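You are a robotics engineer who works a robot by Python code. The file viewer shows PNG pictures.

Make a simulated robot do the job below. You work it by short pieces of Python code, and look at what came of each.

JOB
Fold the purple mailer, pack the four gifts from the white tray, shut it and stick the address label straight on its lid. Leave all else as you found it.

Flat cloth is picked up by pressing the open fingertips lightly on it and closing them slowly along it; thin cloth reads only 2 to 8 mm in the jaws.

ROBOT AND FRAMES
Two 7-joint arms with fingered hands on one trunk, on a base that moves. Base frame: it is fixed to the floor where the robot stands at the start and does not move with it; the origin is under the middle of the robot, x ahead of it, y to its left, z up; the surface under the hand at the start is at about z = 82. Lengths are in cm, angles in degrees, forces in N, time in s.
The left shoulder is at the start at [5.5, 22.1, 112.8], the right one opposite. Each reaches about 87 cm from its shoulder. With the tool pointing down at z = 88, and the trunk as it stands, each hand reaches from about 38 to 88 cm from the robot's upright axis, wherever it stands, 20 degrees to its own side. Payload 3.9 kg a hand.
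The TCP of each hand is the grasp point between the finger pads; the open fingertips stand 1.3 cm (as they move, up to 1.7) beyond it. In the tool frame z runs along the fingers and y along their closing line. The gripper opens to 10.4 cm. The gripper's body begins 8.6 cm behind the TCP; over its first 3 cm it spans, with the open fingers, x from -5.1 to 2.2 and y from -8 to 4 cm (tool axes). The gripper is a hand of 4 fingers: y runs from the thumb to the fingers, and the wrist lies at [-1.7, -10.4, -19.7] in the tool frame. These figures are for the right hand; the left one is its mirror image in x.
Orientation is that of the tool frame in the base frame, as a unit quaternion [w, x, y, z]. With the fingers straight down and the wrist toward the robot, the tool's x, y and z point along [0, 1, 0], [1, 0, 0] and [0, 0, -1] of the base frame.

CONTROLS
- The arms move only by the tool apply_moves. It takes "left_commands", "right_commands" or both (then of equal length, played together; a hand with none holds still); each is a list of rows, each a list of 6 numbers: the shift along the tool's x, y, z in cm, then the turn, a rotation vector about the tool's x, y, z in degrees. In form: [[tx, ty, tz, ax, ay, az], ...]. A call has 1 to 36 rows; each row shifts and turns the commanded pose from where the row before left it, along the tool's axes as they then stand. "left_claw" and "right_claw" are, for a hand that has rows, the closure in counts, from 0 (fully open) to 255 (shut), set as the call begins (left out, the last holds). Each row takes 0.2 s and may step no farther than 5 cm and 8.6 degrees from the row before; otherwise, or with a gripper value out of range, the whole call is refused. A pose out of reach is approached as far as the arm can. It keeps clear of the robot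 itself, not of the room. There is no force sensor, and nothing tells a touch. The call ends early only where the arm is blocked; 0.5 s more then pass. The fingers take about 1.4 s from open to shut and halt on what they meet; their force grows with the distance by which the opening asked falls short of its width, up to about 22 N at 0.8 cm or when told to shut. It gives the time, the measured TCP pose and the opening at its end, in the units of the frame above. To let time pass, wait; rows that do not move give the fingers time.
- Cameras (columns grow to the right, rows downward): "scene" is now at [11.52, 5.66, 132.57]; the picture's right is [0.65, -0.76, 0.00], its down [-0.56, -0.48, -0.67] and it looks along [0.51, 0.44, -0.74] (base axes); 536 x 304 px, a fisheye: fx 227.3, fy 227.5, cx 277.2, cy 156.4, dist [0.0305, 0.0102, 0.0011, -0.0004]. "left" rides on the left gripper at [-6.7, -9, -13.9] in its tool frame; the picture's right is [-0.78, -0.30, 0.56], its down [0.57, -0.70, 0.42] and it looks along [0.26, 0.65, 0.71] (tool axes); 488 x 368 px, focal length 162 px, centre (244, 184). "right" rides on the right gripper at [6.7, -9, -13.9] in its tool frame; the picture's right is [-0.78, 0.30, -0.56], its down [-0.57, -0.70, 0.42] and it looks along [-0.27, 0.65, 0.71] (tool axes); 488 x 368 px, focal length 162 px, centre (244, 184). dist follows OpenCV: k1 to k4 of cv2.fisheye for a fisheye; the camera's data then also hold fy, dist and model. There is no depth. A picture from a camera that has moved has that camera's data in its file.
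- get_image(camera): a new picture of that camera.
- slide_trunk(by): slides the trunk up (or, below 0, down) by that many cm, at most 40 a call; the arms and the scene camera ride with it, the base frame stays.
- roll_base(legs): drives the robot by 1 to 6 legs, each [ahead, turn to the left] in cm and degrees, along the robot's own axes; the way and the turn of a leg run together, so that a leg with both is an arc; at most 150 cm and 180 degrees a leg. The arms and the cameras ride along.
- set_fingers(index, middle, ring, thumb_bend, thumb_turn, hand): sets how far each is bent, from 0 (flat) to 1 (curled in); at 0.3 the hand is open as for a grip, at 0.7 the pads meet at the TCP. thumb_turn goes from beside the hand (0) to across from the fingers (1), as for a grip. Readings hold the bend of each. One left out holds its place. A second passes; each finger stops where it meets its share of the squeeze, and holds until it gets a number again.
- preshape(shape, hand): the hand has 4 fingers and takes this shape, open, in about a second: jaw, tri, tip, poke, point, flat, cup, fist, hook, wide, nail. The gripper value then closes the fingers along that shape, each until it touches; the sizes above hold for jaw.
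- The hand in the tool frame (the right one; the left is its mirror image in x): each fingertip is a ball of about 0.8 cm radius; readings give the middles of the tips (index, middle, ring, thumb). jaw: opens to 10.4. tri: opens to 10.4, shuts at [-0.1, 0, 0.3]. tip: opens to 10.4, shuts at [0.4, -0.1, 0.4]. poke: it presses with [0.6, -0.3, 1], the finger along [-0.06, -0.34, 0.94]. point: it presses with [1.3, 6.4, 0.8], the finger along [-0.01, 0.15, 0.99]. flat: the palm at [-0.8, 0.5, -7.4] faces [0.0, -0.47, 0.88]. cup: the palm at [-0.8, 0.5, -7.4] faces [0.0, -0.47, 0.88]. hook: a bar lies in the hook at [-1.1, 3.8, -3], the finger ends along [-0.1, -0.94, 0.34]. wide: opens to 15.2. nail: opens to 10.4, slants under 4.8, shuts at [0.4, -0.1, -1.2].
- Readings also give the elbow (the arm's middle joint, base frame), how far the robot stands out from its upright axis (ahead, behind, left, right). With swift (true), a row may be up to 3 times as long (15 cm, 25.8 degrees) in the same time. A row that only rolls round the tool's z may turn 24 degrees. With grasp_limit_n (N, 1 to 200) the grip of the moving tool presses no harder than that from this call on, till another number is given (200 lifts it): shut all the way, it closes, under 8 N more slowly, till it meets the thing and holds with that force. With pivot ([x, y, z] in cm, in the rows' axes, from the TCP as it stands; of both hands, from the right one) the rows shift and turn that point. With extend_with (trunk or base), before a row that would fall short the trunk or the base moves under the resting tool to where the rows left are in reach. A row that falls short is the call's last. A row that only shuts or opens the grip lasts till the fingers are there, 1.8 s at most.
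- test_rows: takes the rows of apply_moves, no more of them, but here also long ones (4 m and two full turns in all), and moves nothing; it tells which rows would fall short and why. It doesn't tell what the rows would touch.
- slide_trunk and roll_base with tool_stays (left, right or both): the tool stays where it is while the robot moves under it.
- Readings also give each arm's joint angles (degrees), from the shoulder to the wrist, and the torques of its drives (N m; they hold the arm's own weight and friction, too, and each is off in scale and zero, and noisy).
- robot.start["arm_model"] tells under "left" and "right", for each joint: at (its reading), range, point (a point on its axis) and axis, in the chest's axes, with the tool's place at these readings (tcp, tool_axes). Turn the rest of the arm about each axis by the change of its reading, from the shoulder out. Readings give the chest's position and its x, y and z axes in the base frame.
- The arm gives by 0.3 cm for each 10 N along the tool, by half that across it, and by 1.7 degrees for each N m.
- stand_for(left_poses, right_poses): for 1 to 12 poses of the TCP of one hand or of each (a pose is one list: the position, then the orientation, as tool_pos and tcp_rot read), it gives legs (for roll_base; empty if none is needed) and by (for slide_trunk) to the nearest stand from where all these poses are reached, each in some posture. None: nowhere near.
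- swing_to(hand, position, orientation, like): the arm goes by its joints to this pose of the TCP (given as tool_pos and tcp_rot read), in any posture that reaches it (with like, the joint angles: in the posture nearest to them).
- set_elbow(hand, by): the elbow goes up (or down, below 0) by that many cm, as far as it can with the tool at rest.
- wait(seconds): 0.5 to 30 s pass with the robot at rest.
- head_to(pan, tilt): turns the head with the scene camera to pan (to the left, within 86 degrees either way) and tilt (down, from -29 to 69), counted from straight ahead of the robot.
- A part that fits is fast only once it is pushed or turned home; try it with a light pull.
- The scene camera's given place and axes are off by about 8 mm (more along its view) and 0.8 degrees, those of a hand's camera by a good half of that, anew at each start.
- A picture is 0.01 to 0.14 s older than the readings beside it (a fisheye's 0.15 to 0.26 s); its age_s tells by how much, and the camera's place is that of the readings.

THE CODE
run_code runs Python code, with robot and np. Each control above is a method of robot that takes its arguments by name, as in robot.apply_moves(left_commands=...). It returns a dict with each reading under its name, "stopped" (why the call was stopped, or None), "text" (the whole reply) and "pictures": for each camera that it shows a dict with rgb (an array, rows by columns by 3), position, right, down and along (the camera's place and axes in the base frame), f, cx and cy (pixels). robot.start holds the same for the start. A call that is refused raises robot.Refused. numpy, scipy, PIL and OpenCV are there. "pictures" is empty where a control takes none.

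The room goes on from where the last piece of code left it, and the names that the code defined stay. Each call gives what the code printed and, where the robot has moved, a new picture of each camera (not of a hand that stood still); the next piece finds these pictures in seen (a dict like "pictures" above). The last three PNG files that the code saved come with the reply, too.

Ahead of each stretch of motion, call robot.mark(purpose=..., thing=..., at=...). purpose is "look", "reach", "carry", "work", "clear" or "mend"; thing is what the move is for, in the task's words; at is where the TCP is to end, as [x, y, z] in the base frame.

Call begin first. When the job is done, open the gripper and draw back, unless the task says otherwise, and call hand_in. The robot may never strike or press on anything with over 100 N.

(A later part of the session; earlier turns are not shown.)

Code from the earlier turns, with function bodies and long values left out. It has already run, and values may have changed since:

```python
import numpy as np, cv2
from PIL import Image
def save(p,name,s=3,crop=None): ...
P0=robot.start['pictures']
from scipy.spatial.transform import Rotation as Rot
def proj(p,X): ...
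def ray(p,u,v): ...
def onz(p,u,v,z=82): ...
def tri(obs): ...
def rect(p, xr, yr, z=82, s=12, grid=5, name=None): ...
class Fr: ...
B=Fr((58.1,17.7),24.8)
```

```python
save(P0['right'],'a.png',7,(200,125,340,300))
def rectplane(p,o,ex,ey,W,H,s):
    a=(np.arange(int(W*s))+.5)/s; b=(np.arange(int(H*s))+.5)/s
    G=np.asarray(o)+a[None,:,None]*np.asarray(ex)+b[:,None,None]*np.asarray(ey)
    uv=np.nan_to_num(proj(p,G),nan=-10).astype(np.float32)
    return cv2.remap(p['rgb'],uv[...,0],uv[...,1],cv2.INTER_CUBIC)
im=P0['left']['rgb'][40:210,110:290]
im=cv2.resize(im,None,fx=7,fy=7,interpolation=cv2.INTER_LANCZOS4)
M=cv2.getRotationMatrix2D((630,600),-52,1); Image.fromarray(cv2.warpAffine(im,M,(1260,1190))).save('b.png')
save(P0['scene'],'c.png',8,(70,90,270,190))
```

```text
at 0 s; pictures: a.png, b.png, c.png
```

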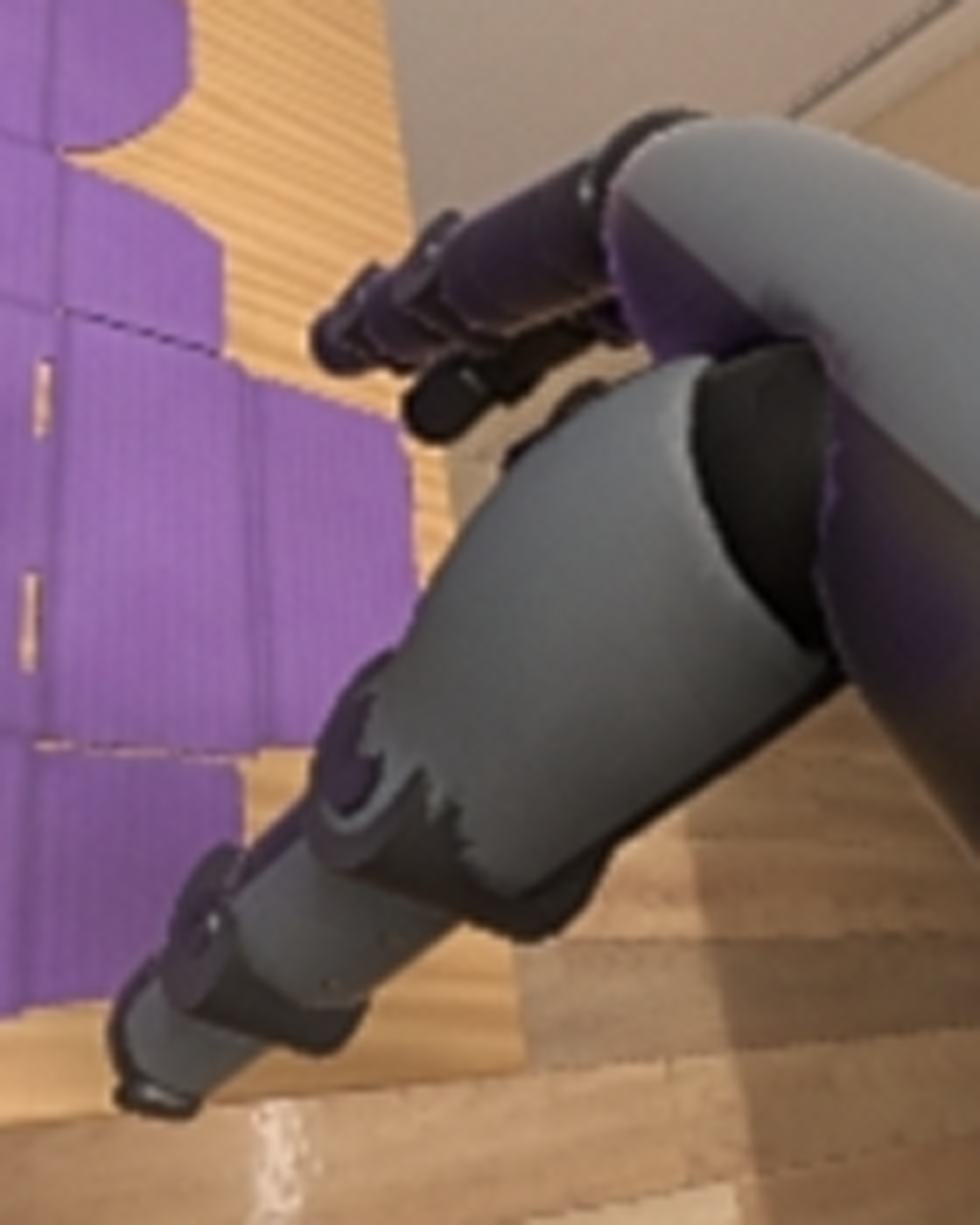

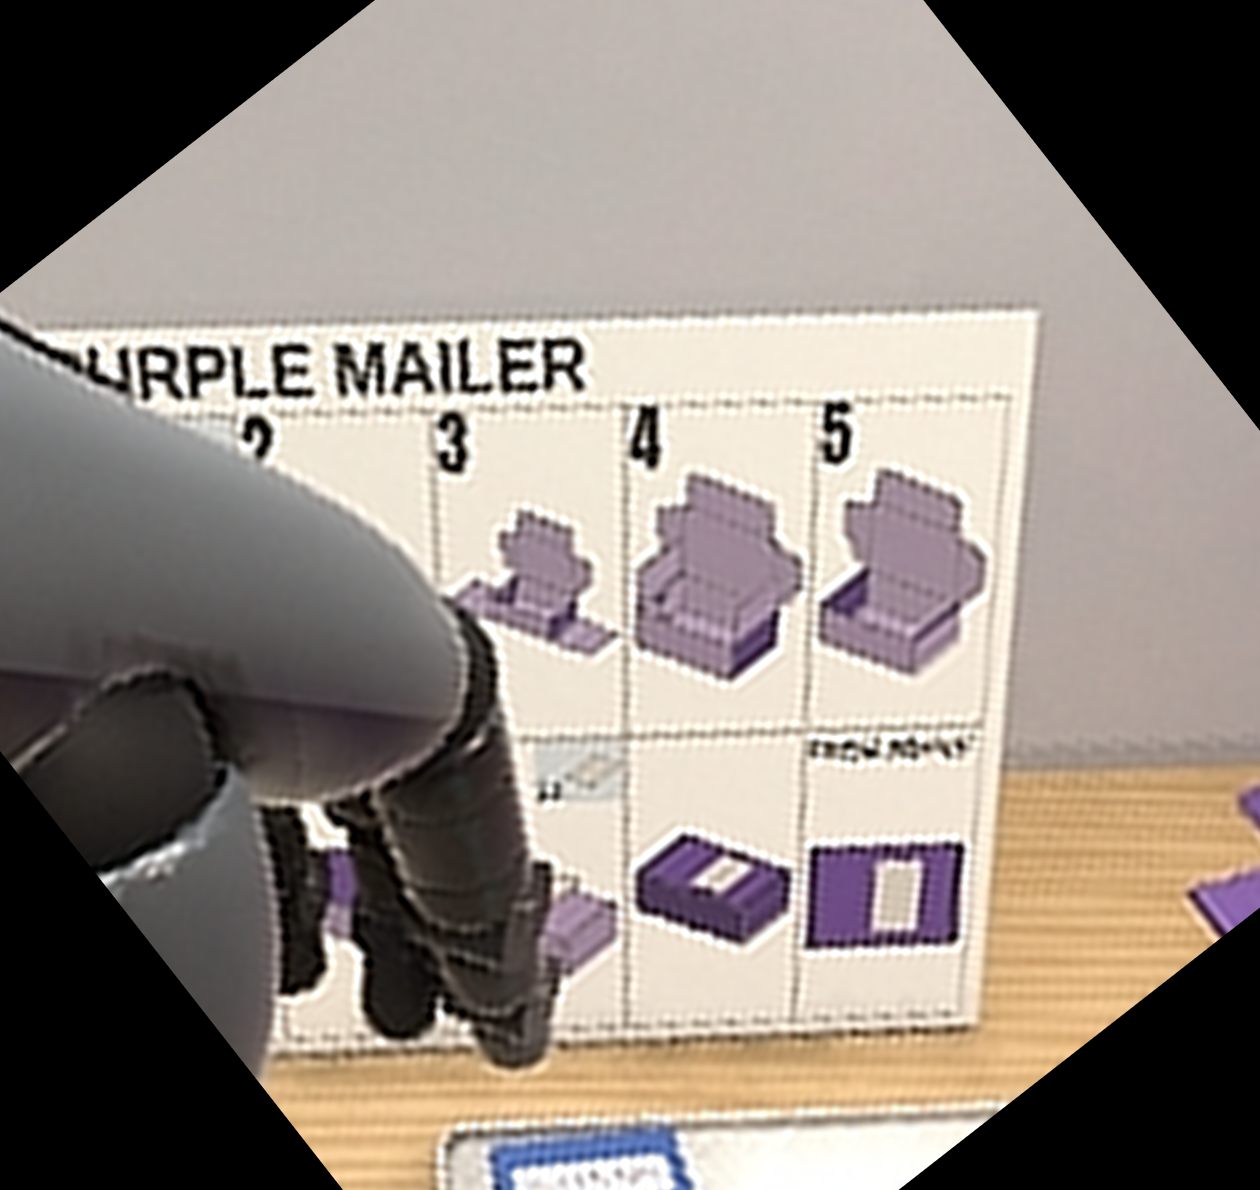

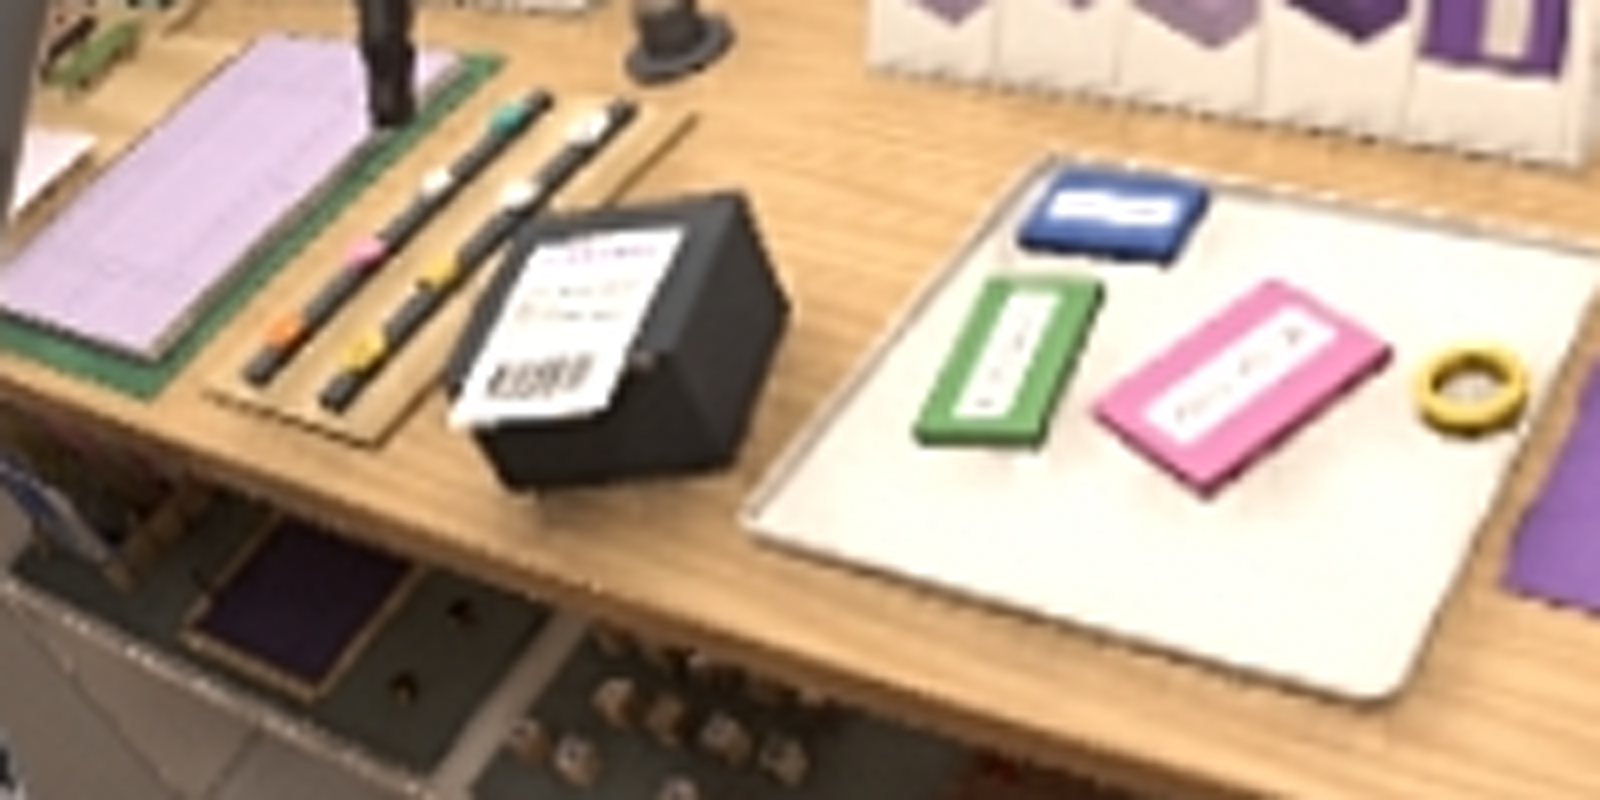

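```python
from scipy.optimize import least_squares
AM=robot.start['arm_model']
def fk(hand,q,full=False):
    m=AM[hand]; R=np.eye(3); t=np.zeros(3); pts=[]
    for i in range(7):
        a=np.array(m['axis'][i]); a/=np.linalg.norm(a); p=np.array(m['point'][i])
        pts.append(R@p+t)
        Ri=Rot.from_rotvec(a*np.radians(q[i]-m['at'][i])).as_matrix()
        t=R@(p-Ri@p)+t; R=R@Ri
    P=R@np.array(m['tcp'])+t; T=R@np.array(m['tool_axes']).T
    return (P,T,np.array(pts)) if full else (P,T)
RD=np.array([[0,1,0],[1,0,0],[0,0,-1.]]).T
def ori(yaw=0,pitch=0,roll=0):
    # yaw about z (left +); pitch>0: fingers point ahead (wrist lower); roll about the ahead axis
    return Rot.from_euler('z',yaw,degrees=True).as_matrix()@Rot.from_euler('x',roll,degrees=True).as_matrix()@Rot.from_euler('y',-pitch,degrees=True).as_matrix()@RD
def ik(hand,P,T,q0,w=0.002):
    rg=np.array(AM[hand]['range'])
    def f(q):
        p,t=fk(hand,q)
        return np.r_[p-P,np.degrees(Rot.from_matrix(t@T.T).as_rotvec())*0.3,w*(q-q0)]
    r=least_squares(f,np.clip(q0,rg[:,0]+3.1,rg[:,1]-3.1),bounds=(rg[:,0]+3,rg[:,1]-3),max_nfev=60)
    return r.x,np.linalg.norm(r.fun[:6])
print(ori(0,30)[:,2])
qR=np.array(AM['right']['at']); qL=np.array(AM['left']['at'])
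for u,v in [(75,337),(20,365),(145,365),(130,352)]:
    print([onz(P0['right'],u,v,z).round(1) for z in (10,20,30)])
print([onz(P0['left'],455,225,z).round(1) for z in (10,20,30)])
for D in (48,54,60):
  for dz in (0,10):
    print('D',D,'dz',dz)
    for nm,X,T in [('front',(-16,-4,83),ori(20,30)),('frontup',(-5,-4,90),ori(20,10)),('side',(0,-28,83),ori(90,30)),('side2',(0,-10,85),ori(90,0)),('wing',(22,-18,83),ori(70,30)),('lidtop',(5,-5,110),ori(20,40))]:
        q,e=ik('right',np.array(X)+[D,0,-112.3-dz],T,qR)
        print('  ',nm,q.round(),round(e,2),(fk('right',q,1)[2][3]+[0,0,112.3+dz]).round())
```

```text
[ 0.5        0.        -0.8660254]
[array([22.4, 12.2, 10. ]), array([24.3, 12.2, 20. ]), array([26.2, 12.2, 30. ])]
[array([13.1, 21.1, 10. ]), array([15.9, 20.3, 20. ]), array([18.7, 19.4, 30. ])]
[array([ 20.7, -17.9,  10. ]), array([ 22.7, -15.1,  20. ]), array([ 24.8, -12.3,  30. ])]
[array([22.9, -9.5, 10. ]), array([24.8, -7.5, 20. ]), array([26.6, -5.5, 30. ])]
[array([19.1, 19.2, 10. ]), array([18.6, 23.1, 20. ]), array([18.1, 27. , 30. ])]
D 48 dz 0
   front [ 141.  -20. -121.  141. -138.   93.   10.] 0.21 [ 23.   2. 125.]
   frontup [  75.   70.  -72.  138. -136.   66. -104.] 0.0 [ 28. -44. 116.]
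   side [  95.   73. -135.   79. -161.  -73. -129.] 0.0 [ 27. -44. 121.]
   side2 [ 127.   46. -144.  104. -161.  -32. -104.] 0.33 [ 31. -29. 132.]
   wing [  81.   45. -111.   39. -161.  -61. -105.] 0.01 [ 35. -34. 112.]
   lidtop [  81.   83.  -57.  136. -140.   55. -104.] 0.0 [ 23. -46. 121.]
D 48 dz 10
   front [ 103.  -11. -138.  129. -161.  106.  -10.] 0.0 [ 33.  -6. 123.]
   frontup [  67.   63.  -83.  133. -156.   63.  -96.] 0.0 [ 30. -42. 121.]
   side [  75.   64. -124.   65. -161.  -74. -135.] 0.0 [ 30. -42. 123.]
   side2 [ 110.   42. -140.   97. -161.  -26. -111.] 0.0 [ 35. -29. 135.]
   wing [  67.   26. -108.    8. -161.  -70. -109.] 0.83 [ 35. -27. 113.]
   lidtop [  48.   72.  -42.  138. -161.   57. -109.] 0.02 [ 24. -47. 119.]
D 54 dz 0
   front [ 128.    3. -132.  141. -158.   91.   -8.] 0.01 [ 32.  -8. 127.]
   frontup [  75.   68.  -72.  126. -133.   60. -112.] 0.0 [ 29. -43. 115.]
   side [  88.   65. -127.   62. -161.  -79. -124.] 0.0 [ 30. -41. 118.]
   side2 [ 122.   40. -144.   89. -161.  -40. -102.] 0.0 [ 33. -27. 130.]
   wing [  77.   27. -111.    7. -161.  -69.  -99.] 1.95 [ 37. -26. 107.]
   lidtop [  80.   77.  -59.  124. -141.   49. -110.] 0.0 [ 26. -45. 120.]
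D 54 dz 10
   front [ 110.  -11. -142.  125. -161.   95.   -4.] 0.01 [ 33.  -5. 126.]
   frontup [  68.   61.  -81.  122. -150.   56. -103.] 0.0 [ 30. -41. 121.]
   side [  71.   53. -119.   44. -161.  -82. -128.] 0.01 [ 32. -39. 119.]
   side2 [ 107.   36. -140.   81. -161.  -35. -108.] 0.0 [ 36. -27. 133.]
   wing [  70.   24. -108.    7. -161.  -60. -108.] 4.19 [ 36. -26. 113.]
   lidtop [  64.   71.  -58.  127. -161.   50. -103.] 0.01 [ 27. -45. 123.]
D 60 dz 0
   front [ 134.   -0. -139.  134. -161.   79.   -1.] 0.01 [ 30.  -6. 129.]
   frontup [  75.   64.  -72.  114. -129.   55. -120.] 0.0 [ 30. -42. 115.]
   side [  80.   52. -120.   37. -161.  -89. -117.] 0.01 [ 34. -37. 113.]
   side2 [ 116.   34. -143.   72. -161.  -49. -100.] 0.0 [ 35. -25. 127.]
   wing [  78.   26. -112.    7. -161.  -58.  -99.] 5.54 [ 37. -25. 108.]
   lidtop [  81.   71.  -61.  111. -140.   44. -116.] 0.0 [ 28. -43. 119.]
D 60 dz 10
   front [ 114.   -8. -144.  119. -161.   84.   -6.] 0.86 [ 33.  -6. 129.]
   frontup [  69.   57.  -80.  109. -144.   49. -111.] 0.0 [ 31. -40. 121.]
   side [  64.   34. -115.    8. -161.  -95. -120.] 0.99 [ 34. -32. 112.]
   side2 [ 102.   29. -141.   63. -161.  -45. -105.] 0.0 [ 38. -24. 129.]
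   wing [  71.   23. -109.    7. -161.  -50. -107.] 7.78 [ 36. -25. 114.]
   lidtop [  72.   67.  -65.  114. -160.   43. -103.] 0.0 [ 29. -43. 125.]
at 0 s; pictures: none, as the robot has not moved
```

```python
def flip(q): 
    q=q.copy(); q[4]=(q[4]+360)%360-180; q[5]=-q[5]; q[6]=(q[6]+360)%360-180; return q
print(flip(qR),fk('right',flip(qR))[0],fk('right',qR)[0]); print(flip(qL),fk('left',flip(qL))[0],fk('left',qL)[0])
def mirror(X,T):
    S=np.diag([1,-1,1.]); return np.array(X)*[1,-1,1], S@T@np.diag([-1,1,1.])
tests=[('front',(-16,-4,83),ori(20,30)),('frontup',(-5,-4,90),ori(20,10)),('hold',(0,-6,83),ori(60,0)),('side',(0,-28,83),ori(90,30)),('side2',(0,-10,85),ori(90,0)),('wing',(20,-18,83),ori(70,30)),('ears',(0,-16,86),ori(0,0,60)),('lidtop',(5,-5,110),ori(20,40))]
D=52
for hand,q0s in (('right',[qR,flip(qR)]),('left',[qR*[1,1,-1,1,-1,-1,-1],flip(qR)*[1,1,-1,1,-1,-1,-1],qR*[1,1,-1,1,-1,1,-1],flip(qR)*[1,1,-1,1,-1,1,-1]])):
  for q0 in q0s:
    print(hand,q0, fk(hand,q0)[0].round(1))
    for nm,X,T in tests:
        if hand=='left': X,T=mirror(X,T)
        q,e=ik(hand,np.array(X)+[D,0,-117],T,q0)
        print('  ',nm,q.round(),round(e,2),(fk(hand,q,1)[2][3]+[0,0,117]).round())
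```

```text
[ 92.21  41.95 -63.67  99.94  64.89 -90.87  75.11] [61.06418052  2.12052904 -2.65798663] [51.57  5.28 -9.81]
[-45.37  61.59  81.99  98.73 -84.02  95.34 154.34] [26.45717544 57.49783809 -3.2286959 ] [22.2  68.6  -6.43]
right [  92.21   41.95  -63.67   99.94 -115.11   90.87 -104.89] [51.6  5.3 -9.8]
   front [ 116.   -2. -134.  136. -161.   98.  -10.] 0.01 [ 34.  -8. 126.]
   frontup [  71.   66.  -77.  129. -143.   60. -105.] 0.0 [ 29. -43. 118.]
   hold [ 102.   54. -126.  101.  -90.    7. -169.] 2.08 [ 33. -35. 127.]
   side [  82.   63. -125.   62. -161.  -77. -128.] 0.0 [ 30. -42. 120.]
   side2 [ 117.   40. -142.   92. -161.  -34. -106.] 0.0 [ 34. -28. 132.]
   wing [  72.   27. -109.    8. -161.  -71. -104.] 0.6 [ 36. -27. 110.]
   ears [  65.   82.  -99.  101. -139.  -20.  -70.] 0.0 [ 22. -48. 119.]
   lidtop [  76.   77.  -62.  130. -151.   51. -102.] 0.0 [ 25. -45. 123.]
right [ 92.21  41.95 -63.67  99.94  64.89 -90.87  75.11] [61.1  2.1 -2.7]
   front [  57.   57. -122.  135.  -43.  -81.  118.] 0.0 [ 28. -42. 109.]
   frontup [ 55.  64. -82. 138.  13. -66.  84.] 0.0 [ 27. -44. 112.]
   hold [ 60.  63. -81. 117.  62. -35.  15.] 0.0 [ 28. -43. 113.]
   side [  63.   71. -111.   68.    8.   73.   44.] 0.0 [ 26. -46. 115.]
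   side2 [ 44.  56. -50. 107.  93. -63. -43.] 0.0 [ 26. -43. 107.]
   wing [ 58.  25.  -9.  24.  97. -74. -91.] 0.05 [ 35. -29. 107.]
   ears [  1.  63. -25. 118.  88. -21.  34.] 0.0 [ 10. -48. 103.]
   lidtop [ 54.  70. -61. 135.   3. -56.  84.] 0.0 [ 25. -46. 115.]
left [ 92.21  41.95  63.67  99.94 115.11 -90.87 104.89] [14.8 40.1 45.7]
   front [-16.  46. -59. 132. -55. -45.  74.] 0.01 [ 1. 41. 96.]
   frontup [ 31.  52. -60. 137.  10. -73.  64.] 0.0 [ 22.  42. 102.]
   hold [ 30.  46. -45. 115.  55. -60.  -2.] 0.0 [ 23.  40. 100.]
   side [  21.   25.   18.   78.   88. -110.  -81.] 0.0 [21. 35. 94.]
   side2 [ 30.  40. -30. 106.  78. -80. -44.] 0.0 [24. 38. 99.]
   wing [ 58.  22.   5.  24.  83. -77. -91.] 0.06 [ 35.  28. 107.]
   ears [ -6.  25.  -1. 117.  70. -56.  25.] 0.0 [ 7. 34. 91.]
   lidtop [ 35.  52. -41. 135.   4. -62.  61.] 0.0 [ 24.  42. 104.]
left [ 92.21  41.95  63.67  99.94 -64.89  90.87 -75.11] [ 4.8 37.9 38.8]
   front [ -29.   38.  -20.  138. -161.   29. -169.] 3.24 [-5. 39. 96.]
   frontup [  38.   57.  -45.  129. -147.   70. -127.] 0.0 [ 25.  43. 106.]
   hold [ 102.   54. -126.  101.  -90.    7. -169.] 2.08 [ 33.  35. 127.]
   side [  82.   63. -125.   62. -161.  -77. -128.] 0.0 [ 30.  42. 120.]
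   side2 [ 117.   40. -142.   92. -161.  -34. -106.] 0.0 [ 34.  28. 132.]
   wing [  72.   27. -109.    8. -161.  -71. -104.] 0.61 [ 36.  27. 110.]
   ears [  -4.   40.   -7.   99.  -90.   43. -169.] 1.4 [ 8. 41. 95.]
   lidtop [  43.   60.  -26.  129. -150.   58. -129.] 0.0 [ 25.  44. 109.]
left [ 92.21  41.95  63.67  99.94 115.11  90.87 104.89] [26.9 72.4 18. ]
   front [ 85. -20. 144. 103. 143. 112.  56.] 22.14 [ 33.   8. 110.]
   frontup [110. -20. 144. 104. 121.  99.  81.] 16.65 [ 32.   4. 121.]
   hold [101. -20. 144.  87. 116.  91.  60.] 8.01 [ 33.   6. 117.]
   side [ 89.   9. 144.  82. 102. 112.  13.] 1.97 [ 38.  20. 116.]
   side2 [106. -20. 144.  93. 107.  98.  33.] 3.53 [ 33.   5. 119.]
   wing [ 68.  17. 144.  19. 130.  81.  60.] 0.17 [ 35.  27. 106.]
   ears [ 87. -20. 144. 106. 159. 110. 109.] 1.88 [ 33.   7. 111.]
   lidtop [132. -20. 144. 114. 139.  99.  78.] 12.31 [ 28.   2. 129.]
left [ 92.21  41.95  63.67  99.94 -64.89 -90.87 -75.11] [16.9 70.2 11.1]
   front [  96.  -20.  144.  112.  -30. -112. -119.] 16.91 [ 33.   6. 115.]
   frontup [116. -20. 144. 103. -47. -96. -95.] 13.6 [ 32.   4. 123.]
   hold [ 107.  -20.  144.   78.  -60.  -85. -108.] 5.88 [ 33.   5. 120.]
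   side [  87.   16.  144.   56.  -71. -112. -144.] 0.57 [ 38.  24. 116.]
   side2 [ 111.  -20.  144.   79.  -71.  -92. -130.] 1.82 [ 32.   4. 121.]
   wing [ 62.  18.  30.  20.  59. -81. -94.] 0.12 [ 35.  27. 108.]
   ears [ 100.  -12.  144.  102.  -30. -101.  -64.] 0.0 [ 35.   9. 118.]
   lidtop [142. -20. 144. 112. -38. -90. -95.] 8.6 [ 25.   1. 133.]
at 0 s; pictures: none, as the robot has not moved
```

```python
def q2R(q): return Rot.from_quat([q[1],q[2],q[3],q[0]]).as_matrix()
def R2q(R):
    x,y,z,w=Rot.from_matrix(R).as_quat(); return [float(w),float(x),float(y),float(z)]
ST={'r':robot.start}
CMD={}
def meas(h,r=None):
    r=r or ST['r']; return np.array(r[h+'_tool_pos'],float),q2R(r[h+'_tcp_rot'])
def sync(hs=('left','right')):
    for h in hs: CMD[h]=meas(h)
def upd(r):
    ST['r']=r
    if r.get('stopped'): print('STOPPED:',r['stopped'])
    return r
def tips(h,r=None):
    r=r or ST['r']; P,R=meas(h,r); return P+np.array(r[h+'_fingertips'])@R.T
def show(hs=('left','right')):
    r=ST['r']
    for h in hs:
        P,R=meas(h); 
        e=R.T@CMD[h][1] if h in CMD else np.eye(3)
        print(h,'tcp(B)',B.l(P).round(2),'err',((P-CMD[h][0])@B.R).round(2) if h in CMD else '',round(np.degrees(Rot.from_matrix(e).magnitude()),1),'w',r[h+'_gripper_width'],'q',np.round(r[h+'_joint angles']).astype(int),'bend',r[h+'_bend'])
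        print('   tips(B)',B.l(tips(h)).round(2).tolist())
    print('t',r['clock'],'chest',r['chest position'])
robot.mark(purpose='reach',thing='purple mailer',at=[59.0,28.5,102.5])
upd(robot.roll_base(legs=[[8.5,24.8]]))
upd(robot.head_to(pan=-4,tilt=50))
sync(); show(); print(ST['r']['text'])
```

```text
left tcp(B) [-29.75  75.08 105.77] err [0. 0. 0.] 0.0 w 10.36 q [-45  62  82  99  96 -95 -26] bend [0.3, 0.3, 0.3, 0.3, 0.98]
   tips(B) [[-23.86, 73.87, 105.46], [-23.63, 76.22, 105.38], [-23.73, 78.58, 105.7], [-35.79, 75.13, 105.72]]
right tcp(B) [ -0.38  11.81 102.4 ] err [0. 0. 0.] 0.0 w 10.38 q [  92   42  -64  100 -115   91 -105] bend [0.3, 0.3, 0.3, 0.3, 0.98]
   tips(B) [[5.53, 12.96, 102.14], [5.6, 10.69, 102.0], [5.61, 8.28, 102.34], [-6.41, 11.82, 102.34]]
t 3.8 chest [8.26, 1.86, 112.06]
clock: 3.8
left_tool_pos: [-0.4, 73.38, 105.77]
left_tcp_rot: [0.0, 0.538, 0.843, 0.001]
left_gripper_width: 10.36
left_shape: jaw
left_bend: [0.3, 0.3, 0.3, 0.3, 0.98]
left_fingertips: [[-1.22, 5.89, 0.32], [1.13, 6.12, 0.4], [3.49, 6.03, 0.08], [0.06, -6.04, 0.04]]
left_joint angles: [-45.3, 61.6, 82.0, 98.6, 96.0, -95.4, -25.7]
left_joint torques: [-2.15, 12.99, 7.67, 2.49, -0.31, 0.72, -0.05]
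left_elbow: [-18.2, 41.55, 106.65]
right_tool_pos: [52.8, 28.26, 102.4]
right_tcp_rot: [0.0, 0.539, 0.842, 0.0]
right_gripper_width: 10.38
right_shape: jaw
right_bend: [0.3, 0.3, 0.3, 0.3, 0.98]
right_fingertips: [[1.16, 5.91, 0.26], [-1.11, 5.98, 0.4], [-3.52, 5.99, 0.06], [0.01, -6.03, 0.06]]
right_joint angles: [92.2, 42.0, -63.7, 100.0, -115.1, 90.9, -104.9]
right_joint torques: [15.76, 5.23, 9.25, -1.63, -0.15, -0.18, 0.06]
right_elbow: [54.03, -10.34, 119.42]
trunk travel left (down, up): [-57.5, 36.5]
robot x, y, heading: [8.05, 1.88, 24.7]
stands out: [59.3, 24.0, 74.9, 36.4]
chest position: [8.26, 1.86, 112.06]
chest axes: [[0.9077, 0.4197, -0.0001], [-0.4197, 0.9077, -0.0002], [0.0, 0.0002, 1.0]]
head pan, tilt: [-4.1, 50.1]
at 4 s; pictures: scene, right, left
```

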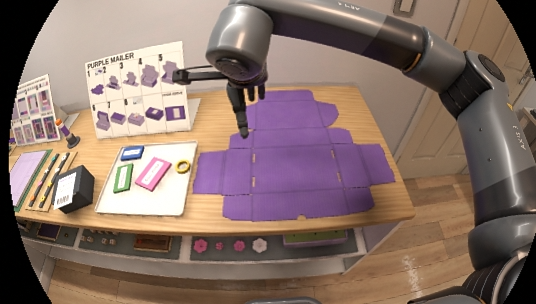

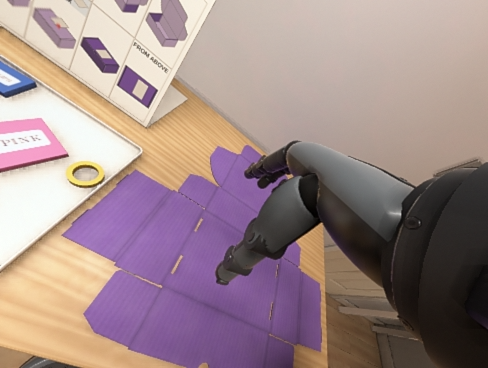

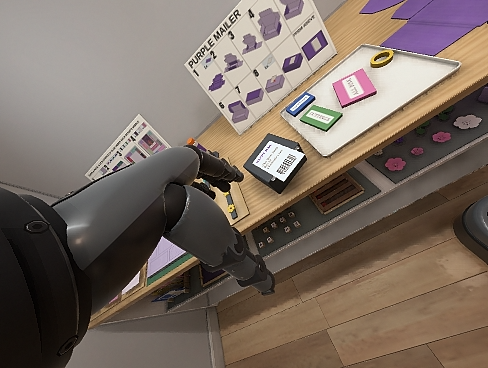

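```python
P1=dict(seen)
rect(B.cam(P1['right']),(-22,45),(-35,45),z=82.2,s=16,name='a.png');
rect(B.cam(P1['scene']),(-22,45),(-35,45),z=82.2,s=16,name='b.png');
save(P1['right'],'c.png',6,(20,0,220,140))
```

```text
at 4 s; pictures: a.png, b.png, c.png
```

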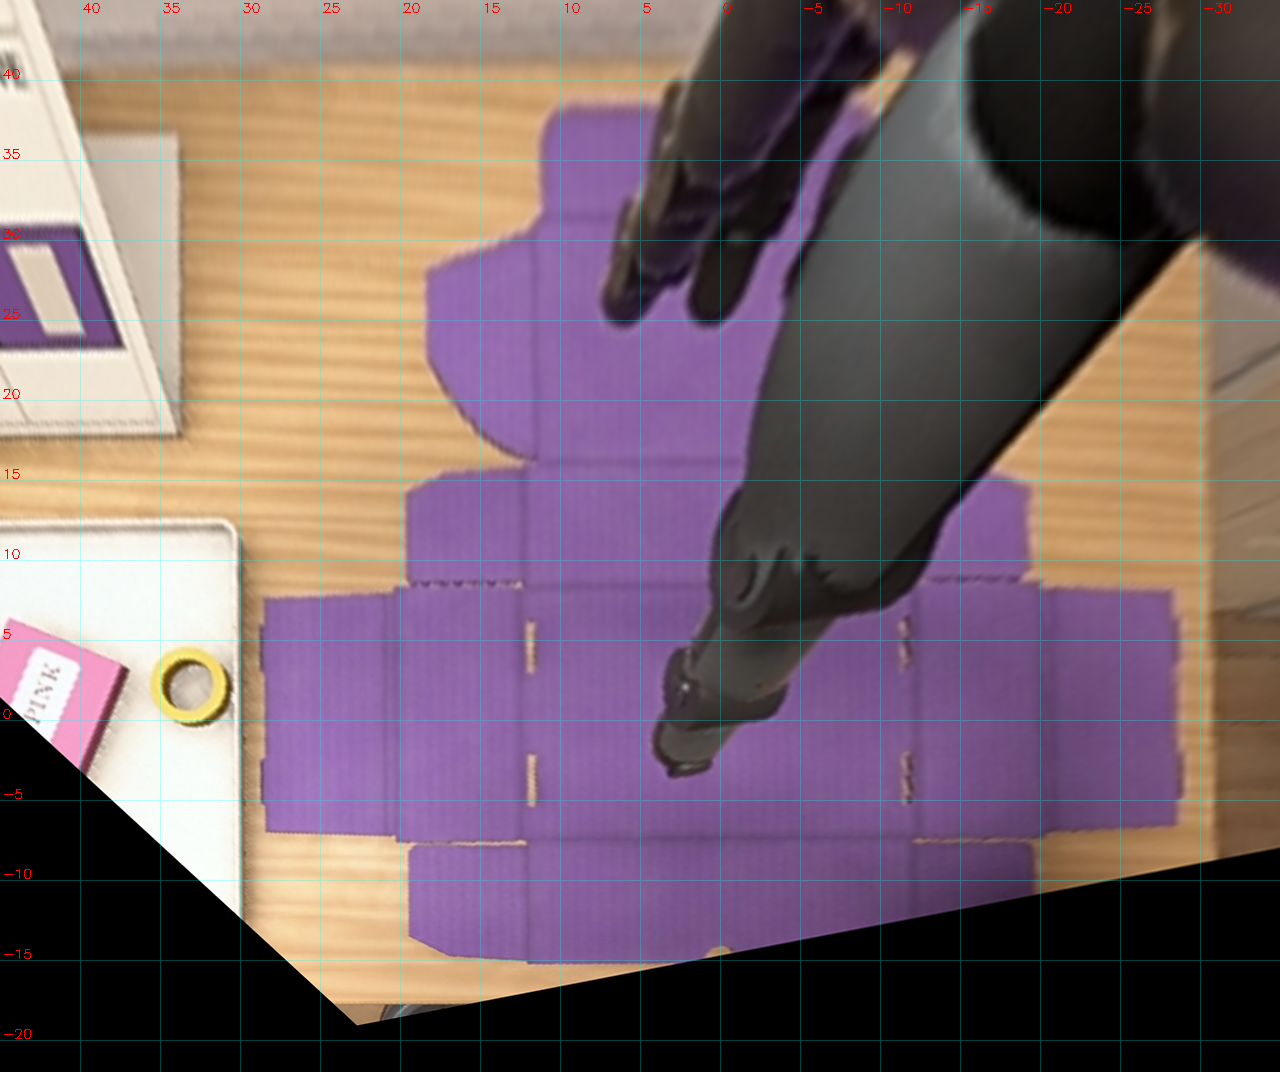

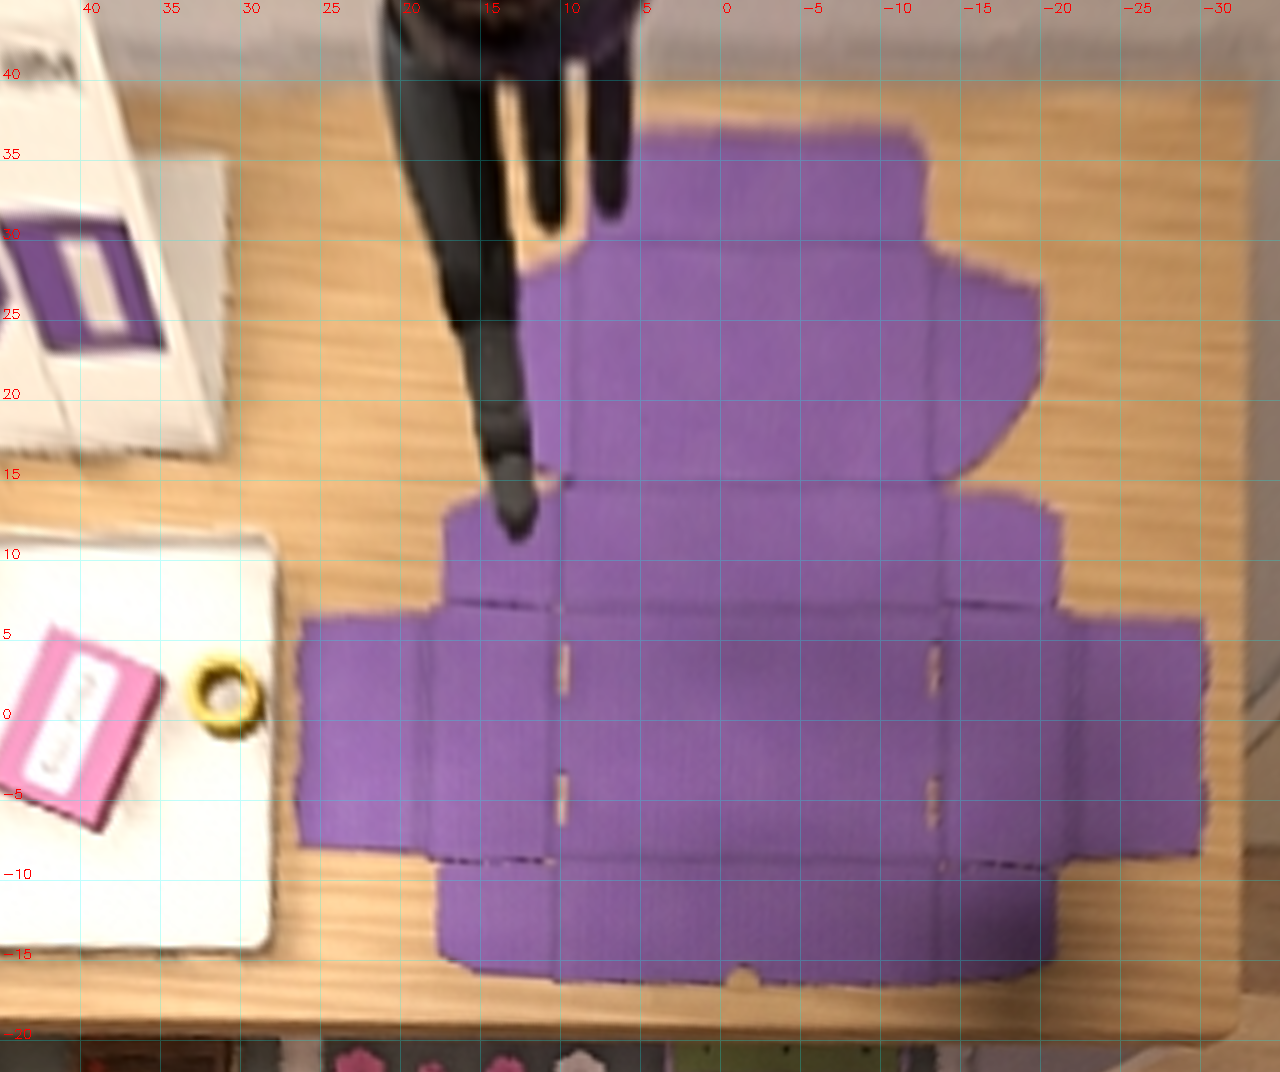

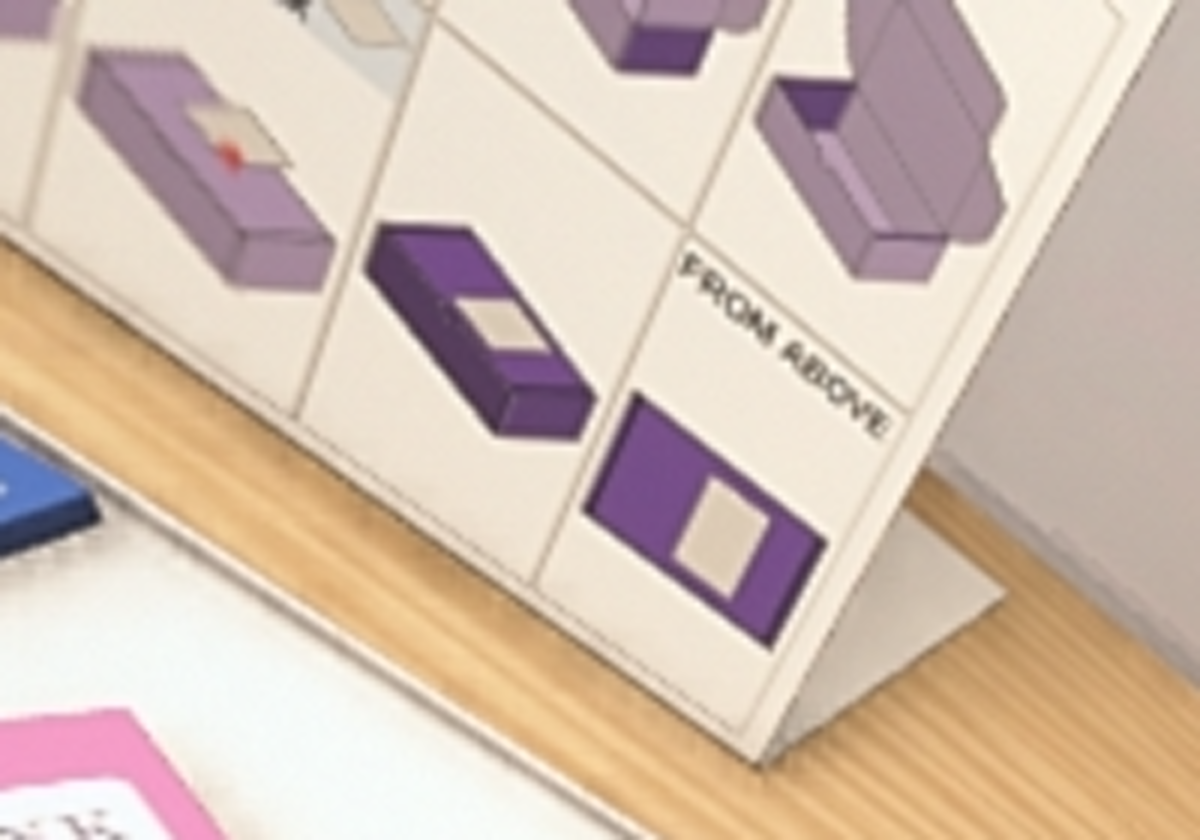

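```python
def px_from_rect(p,col,row,s,xr,yr,z=82.2):
    return proj(B.cam(p),np.array([xr[1]-row/s,yr[1]-col/s,z]))
OBS=[]
def addv(cam,p,s,xr,yr,d):
    for k,(c,r) in d.items(): OBS.append((cam,p,k,px_from_rect(p,c+.5,r+.5,s,xr,yr)))
addv('right',P0['right'],18,(-22,45),(-35,35),dict(sBL=(421,737),sFL=(421,886),sBR=(837,738),sFR=(837,885),nt=(630,1072),fwl=(414,1091),wL=(307,318),wR=(944,314),eL=(283,567),eR=(972,563),gL=(413,956),gR=(846,956)))
addv('left',P0['left'],18,(-22,45),(-35,35),dict(sBL=(420,737),sFL=(419,888),sBR=(845,738),wL=(309,303),wR=(965,302),eL=(281,560),fwl=(409,1098),gL=(411,960),iLF=(115,944),iLB=(118,681)))
addv('right',P1['right'],16,(-22,45),(-35,45),dict(sBL=(531,647),sFL=(532,780),sBR=(905,644),sFR=(907,777),wL=(427,269),eL=(406,492),eR=(1028,487),fwl=(528,963),gL=(526,843),gR=(914,839),iLF=(266,831),iLB=(265,599),iRF=(1176,825),iRB=(1173,591),nt=(720,947)))
addv('scene',P1['scene'],16,(-22,45),(-35,45),dict(sBL=(563,669),sFL=(561,799),sBR=(935,670),sFR=(934,803),wR=(1042,287),eL=(445,518),eR=(1061,514),iLF=(300,846),iLB=(303,619),iRF=(1203,855),iRB=(1202,620),nt=(743,966)))
for k,(c,r) in dict(sBL=(899,575),sFL=(937,661),sBR=(1133,468),sFR=(1171,552),iLF=(787,764),iLB=(722,620),iRF=(1353,509),iRB=(1286,360),wL=(731,362),wR=(1097,198),nt=(1100,711)).items():
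    OBS.append(('scene',P0['scene'],k,proj(P0['scene'],np.array([110-(r+.5)/11,110-(c+.5)/11,82]))))
CAL={k:np.zeros(6) for k in('left','right','scene')}
def cor(p,c):
    q=dict(p); M=np.stack([p['right'],p['down'],p['along']],1).astype(float)
    U,_,Vt=np.linalg.svd(M); M=U@Vt
    q['position']=np.asarray(p['position'])+M@c[:3]; M=M@Rot.from_rotvec(np.radians(c[3:])).as_matrix()
    q['right'],q['down'],q['along']=M.T; return q
print('own tips right',proj(P1['right'],tips('right')).round(1),'left',proj(P1['left'],tips('left')).round(1))
print('scene tips',proj(P1['scene'],tips('right')).round(1))
def ovl(p,pts,name,s=6,crop=None,rad=None,lines=None):
    crop=crop or (0,0,p['rgb'].shape[1],p['rgb'].shape[0])
    im=np.ascontiguousarray(cv2.resize(p['rgb'][crop[1]:crop[3],crop[0]:crop[2]],None,fx=s,fy=s,interpolation=cv2.INTER_CUBIC))
    def cv(X):
        uv=proj(p,X); return (uv-np.array(crop[:2])+.5)*s-.5
    for X in pts:
        c=cv(X)
        if not np.all(np.isfinite(c)): continue
        r=3 if rad is None else int(rad*p['f']/np.linalg.norm(X-p['position'])*s)
        cv2.circle(im,tuple(int(round(a)) for a in c),r,(0,255,0),1,cv2.LINE_AA)
    for L in (lines or []):
        L=np.asarray(L); D=np.concatenate([np.linspace(L[i],L[i+1],8) for i in range(len(L)-1)]); c=cv(D)
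        for a,b in zip(c[:-1],c[1:]):
            if np.all(np.isfinite([a,b])) and np.abs([a,b]).max()<1e4: cv2.line(im,tuple(int(x*16) for x in a),tuple(int(x*16) for x in b),(0,255,0),1,cv2.LINE_AA,4)
    if name: Image.fromarray(im).save(name)
    return im
ovl(P1['right'],tips('right'),'a.png',7,(200,140,320,300),.8)
ovl(P1['left'],tips('left'),'b.png',7,(170,140,290,310),.8)
ovl(P1['scene'],tips('right'),'c.png',12,(215,70,285,150),.8);
```

```text
own tips right [[249.2 175.4]
 [261.6 185.5]
 [276.3 194.4]
 [221.4 277.6]] left [[238.2 174.1]
 [224.8 183.4]
 [210.8 192.7]
 [263.7 275.1]]
scene tips [[233.4  95.6]
 [243.1  95.3]
 [253.4  93.5]
 [234.8 129.8]]
at 4 s; pictures: a.png, b.png, c.png
```

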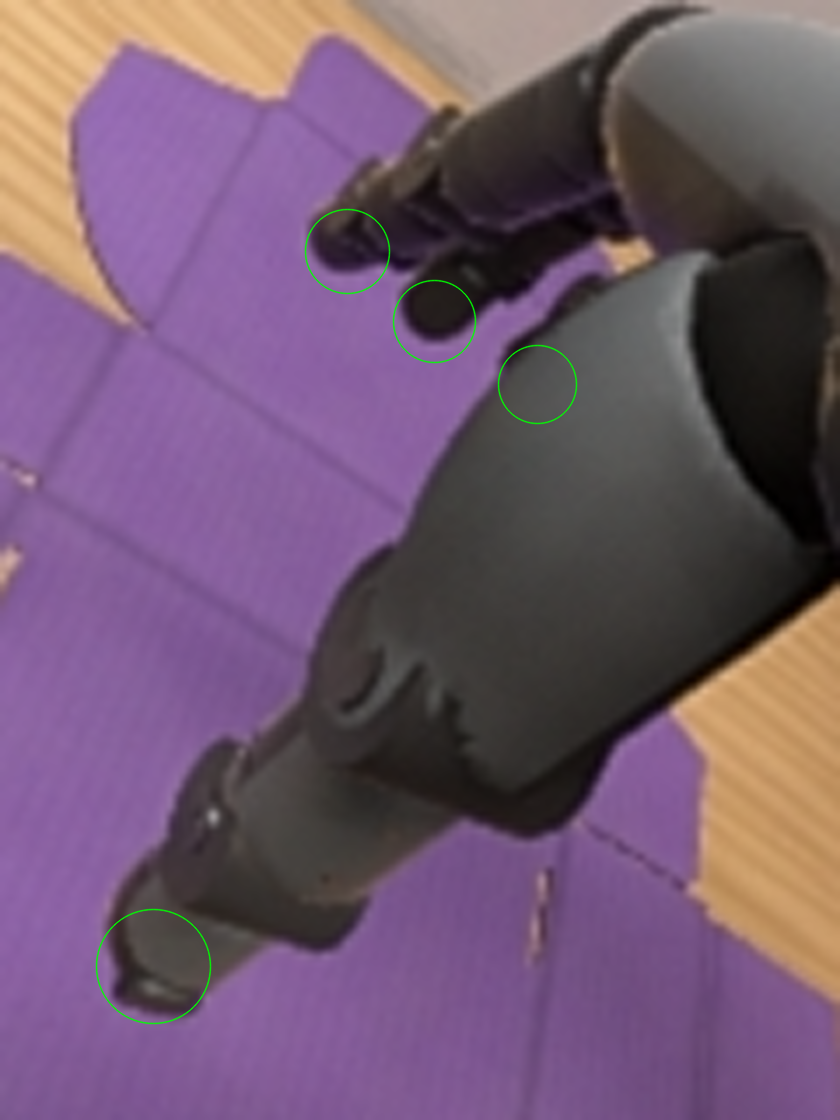

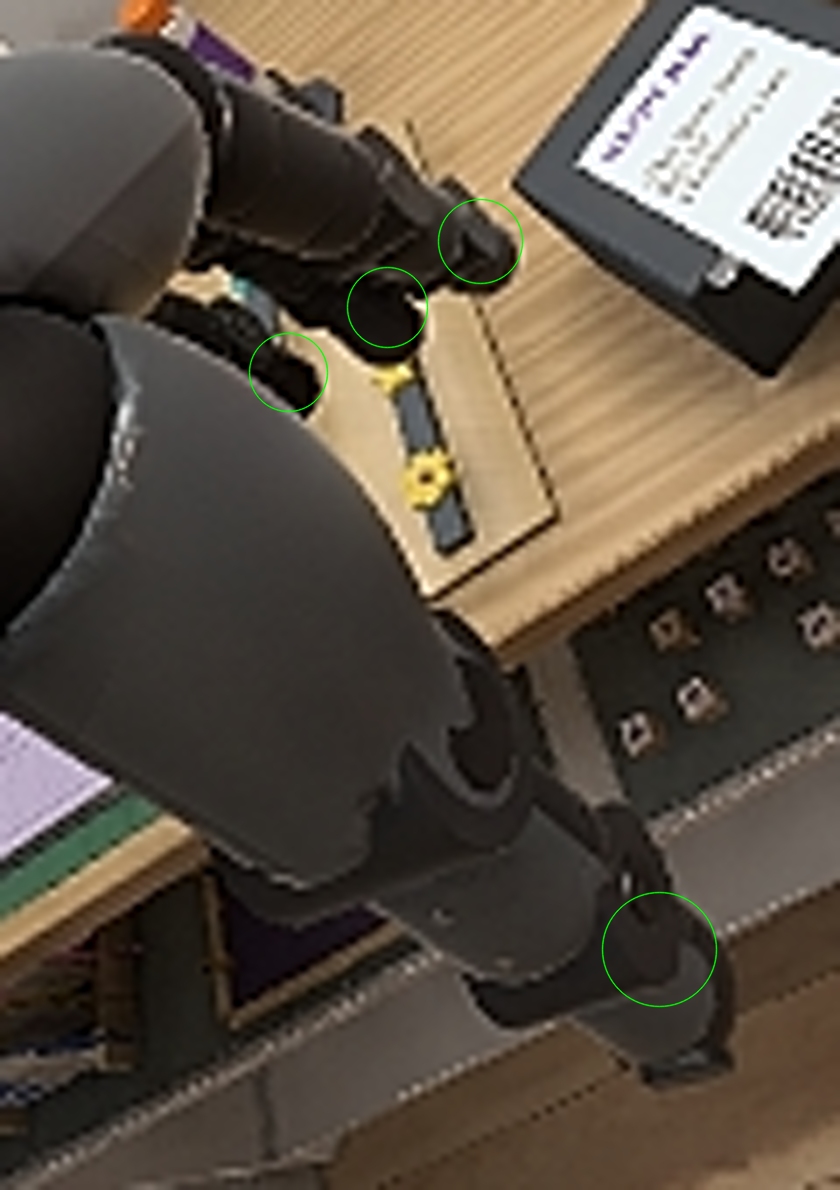

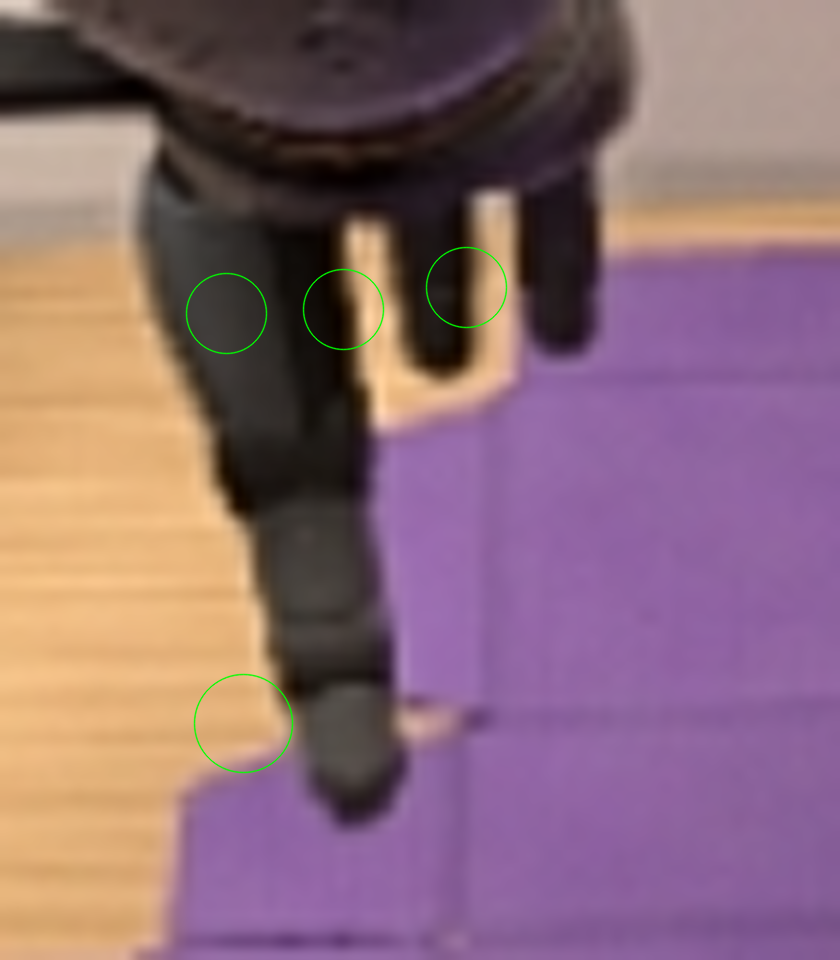

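```python
KN=[]
def addk(cam,p,X,crop,s,c,sig=1.0): KN.append((cam,p,np.array(X),(np.array(c)+.5)/s-.5+np.array(crop[:2]),sig))
tr=tips('right'); tl=tips('left')
addk('right',P1['right'],tr[0],(200,140),7,(347,238)); addk('right',P1['right'],tr[1],(200,140),7,(437,307)); addk('right',P1['right'],tr[3],(200,140),7,(165,938),2)
addk('left',P1['left'],tl[0],(170,140),7,(480,260)); addk('left',P1['left'],tl[1],(170,140),7,(388,331)); addk('left',P1['left'],tl[3],(170,140),7,(678,1005),2)
addk('scene',P1['scene'],tr[1],(215,70),12,(441,343)); addk('scene',P1['scene'],tr[2],(215,70),12,(561,322)); addk('scene',P1['scene'],tr[3],(215,70),12,(353,768))
def bundle():
    keys=sorted({o[2] for o in OBS}); cams=['left','right','scene']
    x0=[np.zeros(18),[82.2]]
    for k in keys:
        o=[o for o in OBS if o[2]==k][0]; x0.append(onz(o[1],*o[3],82.2)[:2])
    x0=np.concatenate(x0)
    def f(x):
        C={c:x[6*i:6*i+6] for i,c in enumerate(cams)}; z=x[18]; res=[]
        cache={}
        def cp(c,p):
            if id(p) not in cache: cache[id(p)]=cor(p,C[c])
            return cache[id(p)]
        for c,p,k,uv in OBS:
            i=keys.index(k); res.append((proj(cp(c,p),np.r_[x[19+2*i:21+2*i],z])-uv)/0.5)
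        for c,p,X,uv,sg in KN: res.append((proj(cp(c,p),X)-uv)/sg)
        for c in cams: res.append(C[c]/(np.array([.6,.6,.9,.7,.7,.7]) if c=='scene' else np.array([.35,.35,.5,.4,.4,.4])))
        res.append([(z-82.2)/0.5])
        return np.concatenate(res)
    r=least_squares(f,x0); x=r.x
    cov=np.linalg.inv(r.jac.T@r.jac)
    for i,c in enumerate(cams): CAL[c]=x[6*i:6*i+6]; print(c,CAL[c].round(2))
    print('z',x[18].round(2),'+-',np.sqrt(cov[18,18]).round(2),'rms',np.sqrt(np.mean(r.fun**2)).round(2))
    F={k:np.r_[x[19+2*i:21+2*i],x[18]] for i,k in enumerate(keys)}
    for k in keys: print(k,B.l(F[k]).round(2))
    print(r.fun[2*len(OBS):2*len(OBS)+2*len(KN)].round(1))
    return F
F=bundle()
```

```text
left [-0.09 -0.33  0.58 -0.02 -0.02  0.24]
right [-0.15  0.22 -0.39 -0.04  0.33  0.88]
scene [-0.93 -0.54 -0.28  0.12 -0.98  0.06]
z 82.08 +- 0.17 rms 0.58
eL [14.14 19.48 82.08]
eR [ 13.87 -19.43  82.08]
fwl [-15.55  12.38  82.08]
gL [-8.   12.35 82.08]
gR [ -8.19 -11.89  82.08]
iLB [ 7.55 28.52 82.08]
iLF [-7.04 28.64 82.08]
iRB [  7.21 -28.26  82.08]
iRF [ -7.48 -28.3   82.08]
nt [-14.68   0.28  82.08]
sBL [ 4.33 11.81 82.08]
sBR [  4.12 -11.58  82.08]
sFL [-4.05 11.89 82.08]
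sFR [ -4.26 -11.54  82.08]
wL [28.34 17.97 82.08]
wR [ 28.09 -18.21  82.08]
[ 0.   0.2 -0.5  0.   0.6 -0.4  0.6 -0.4  0.1 -1.  -0.1 -0.  -0.3  0.2
 -0.1  0.1 -0.4 -0.3]
at 4 s; pictures: none, as the robot has not moved
```

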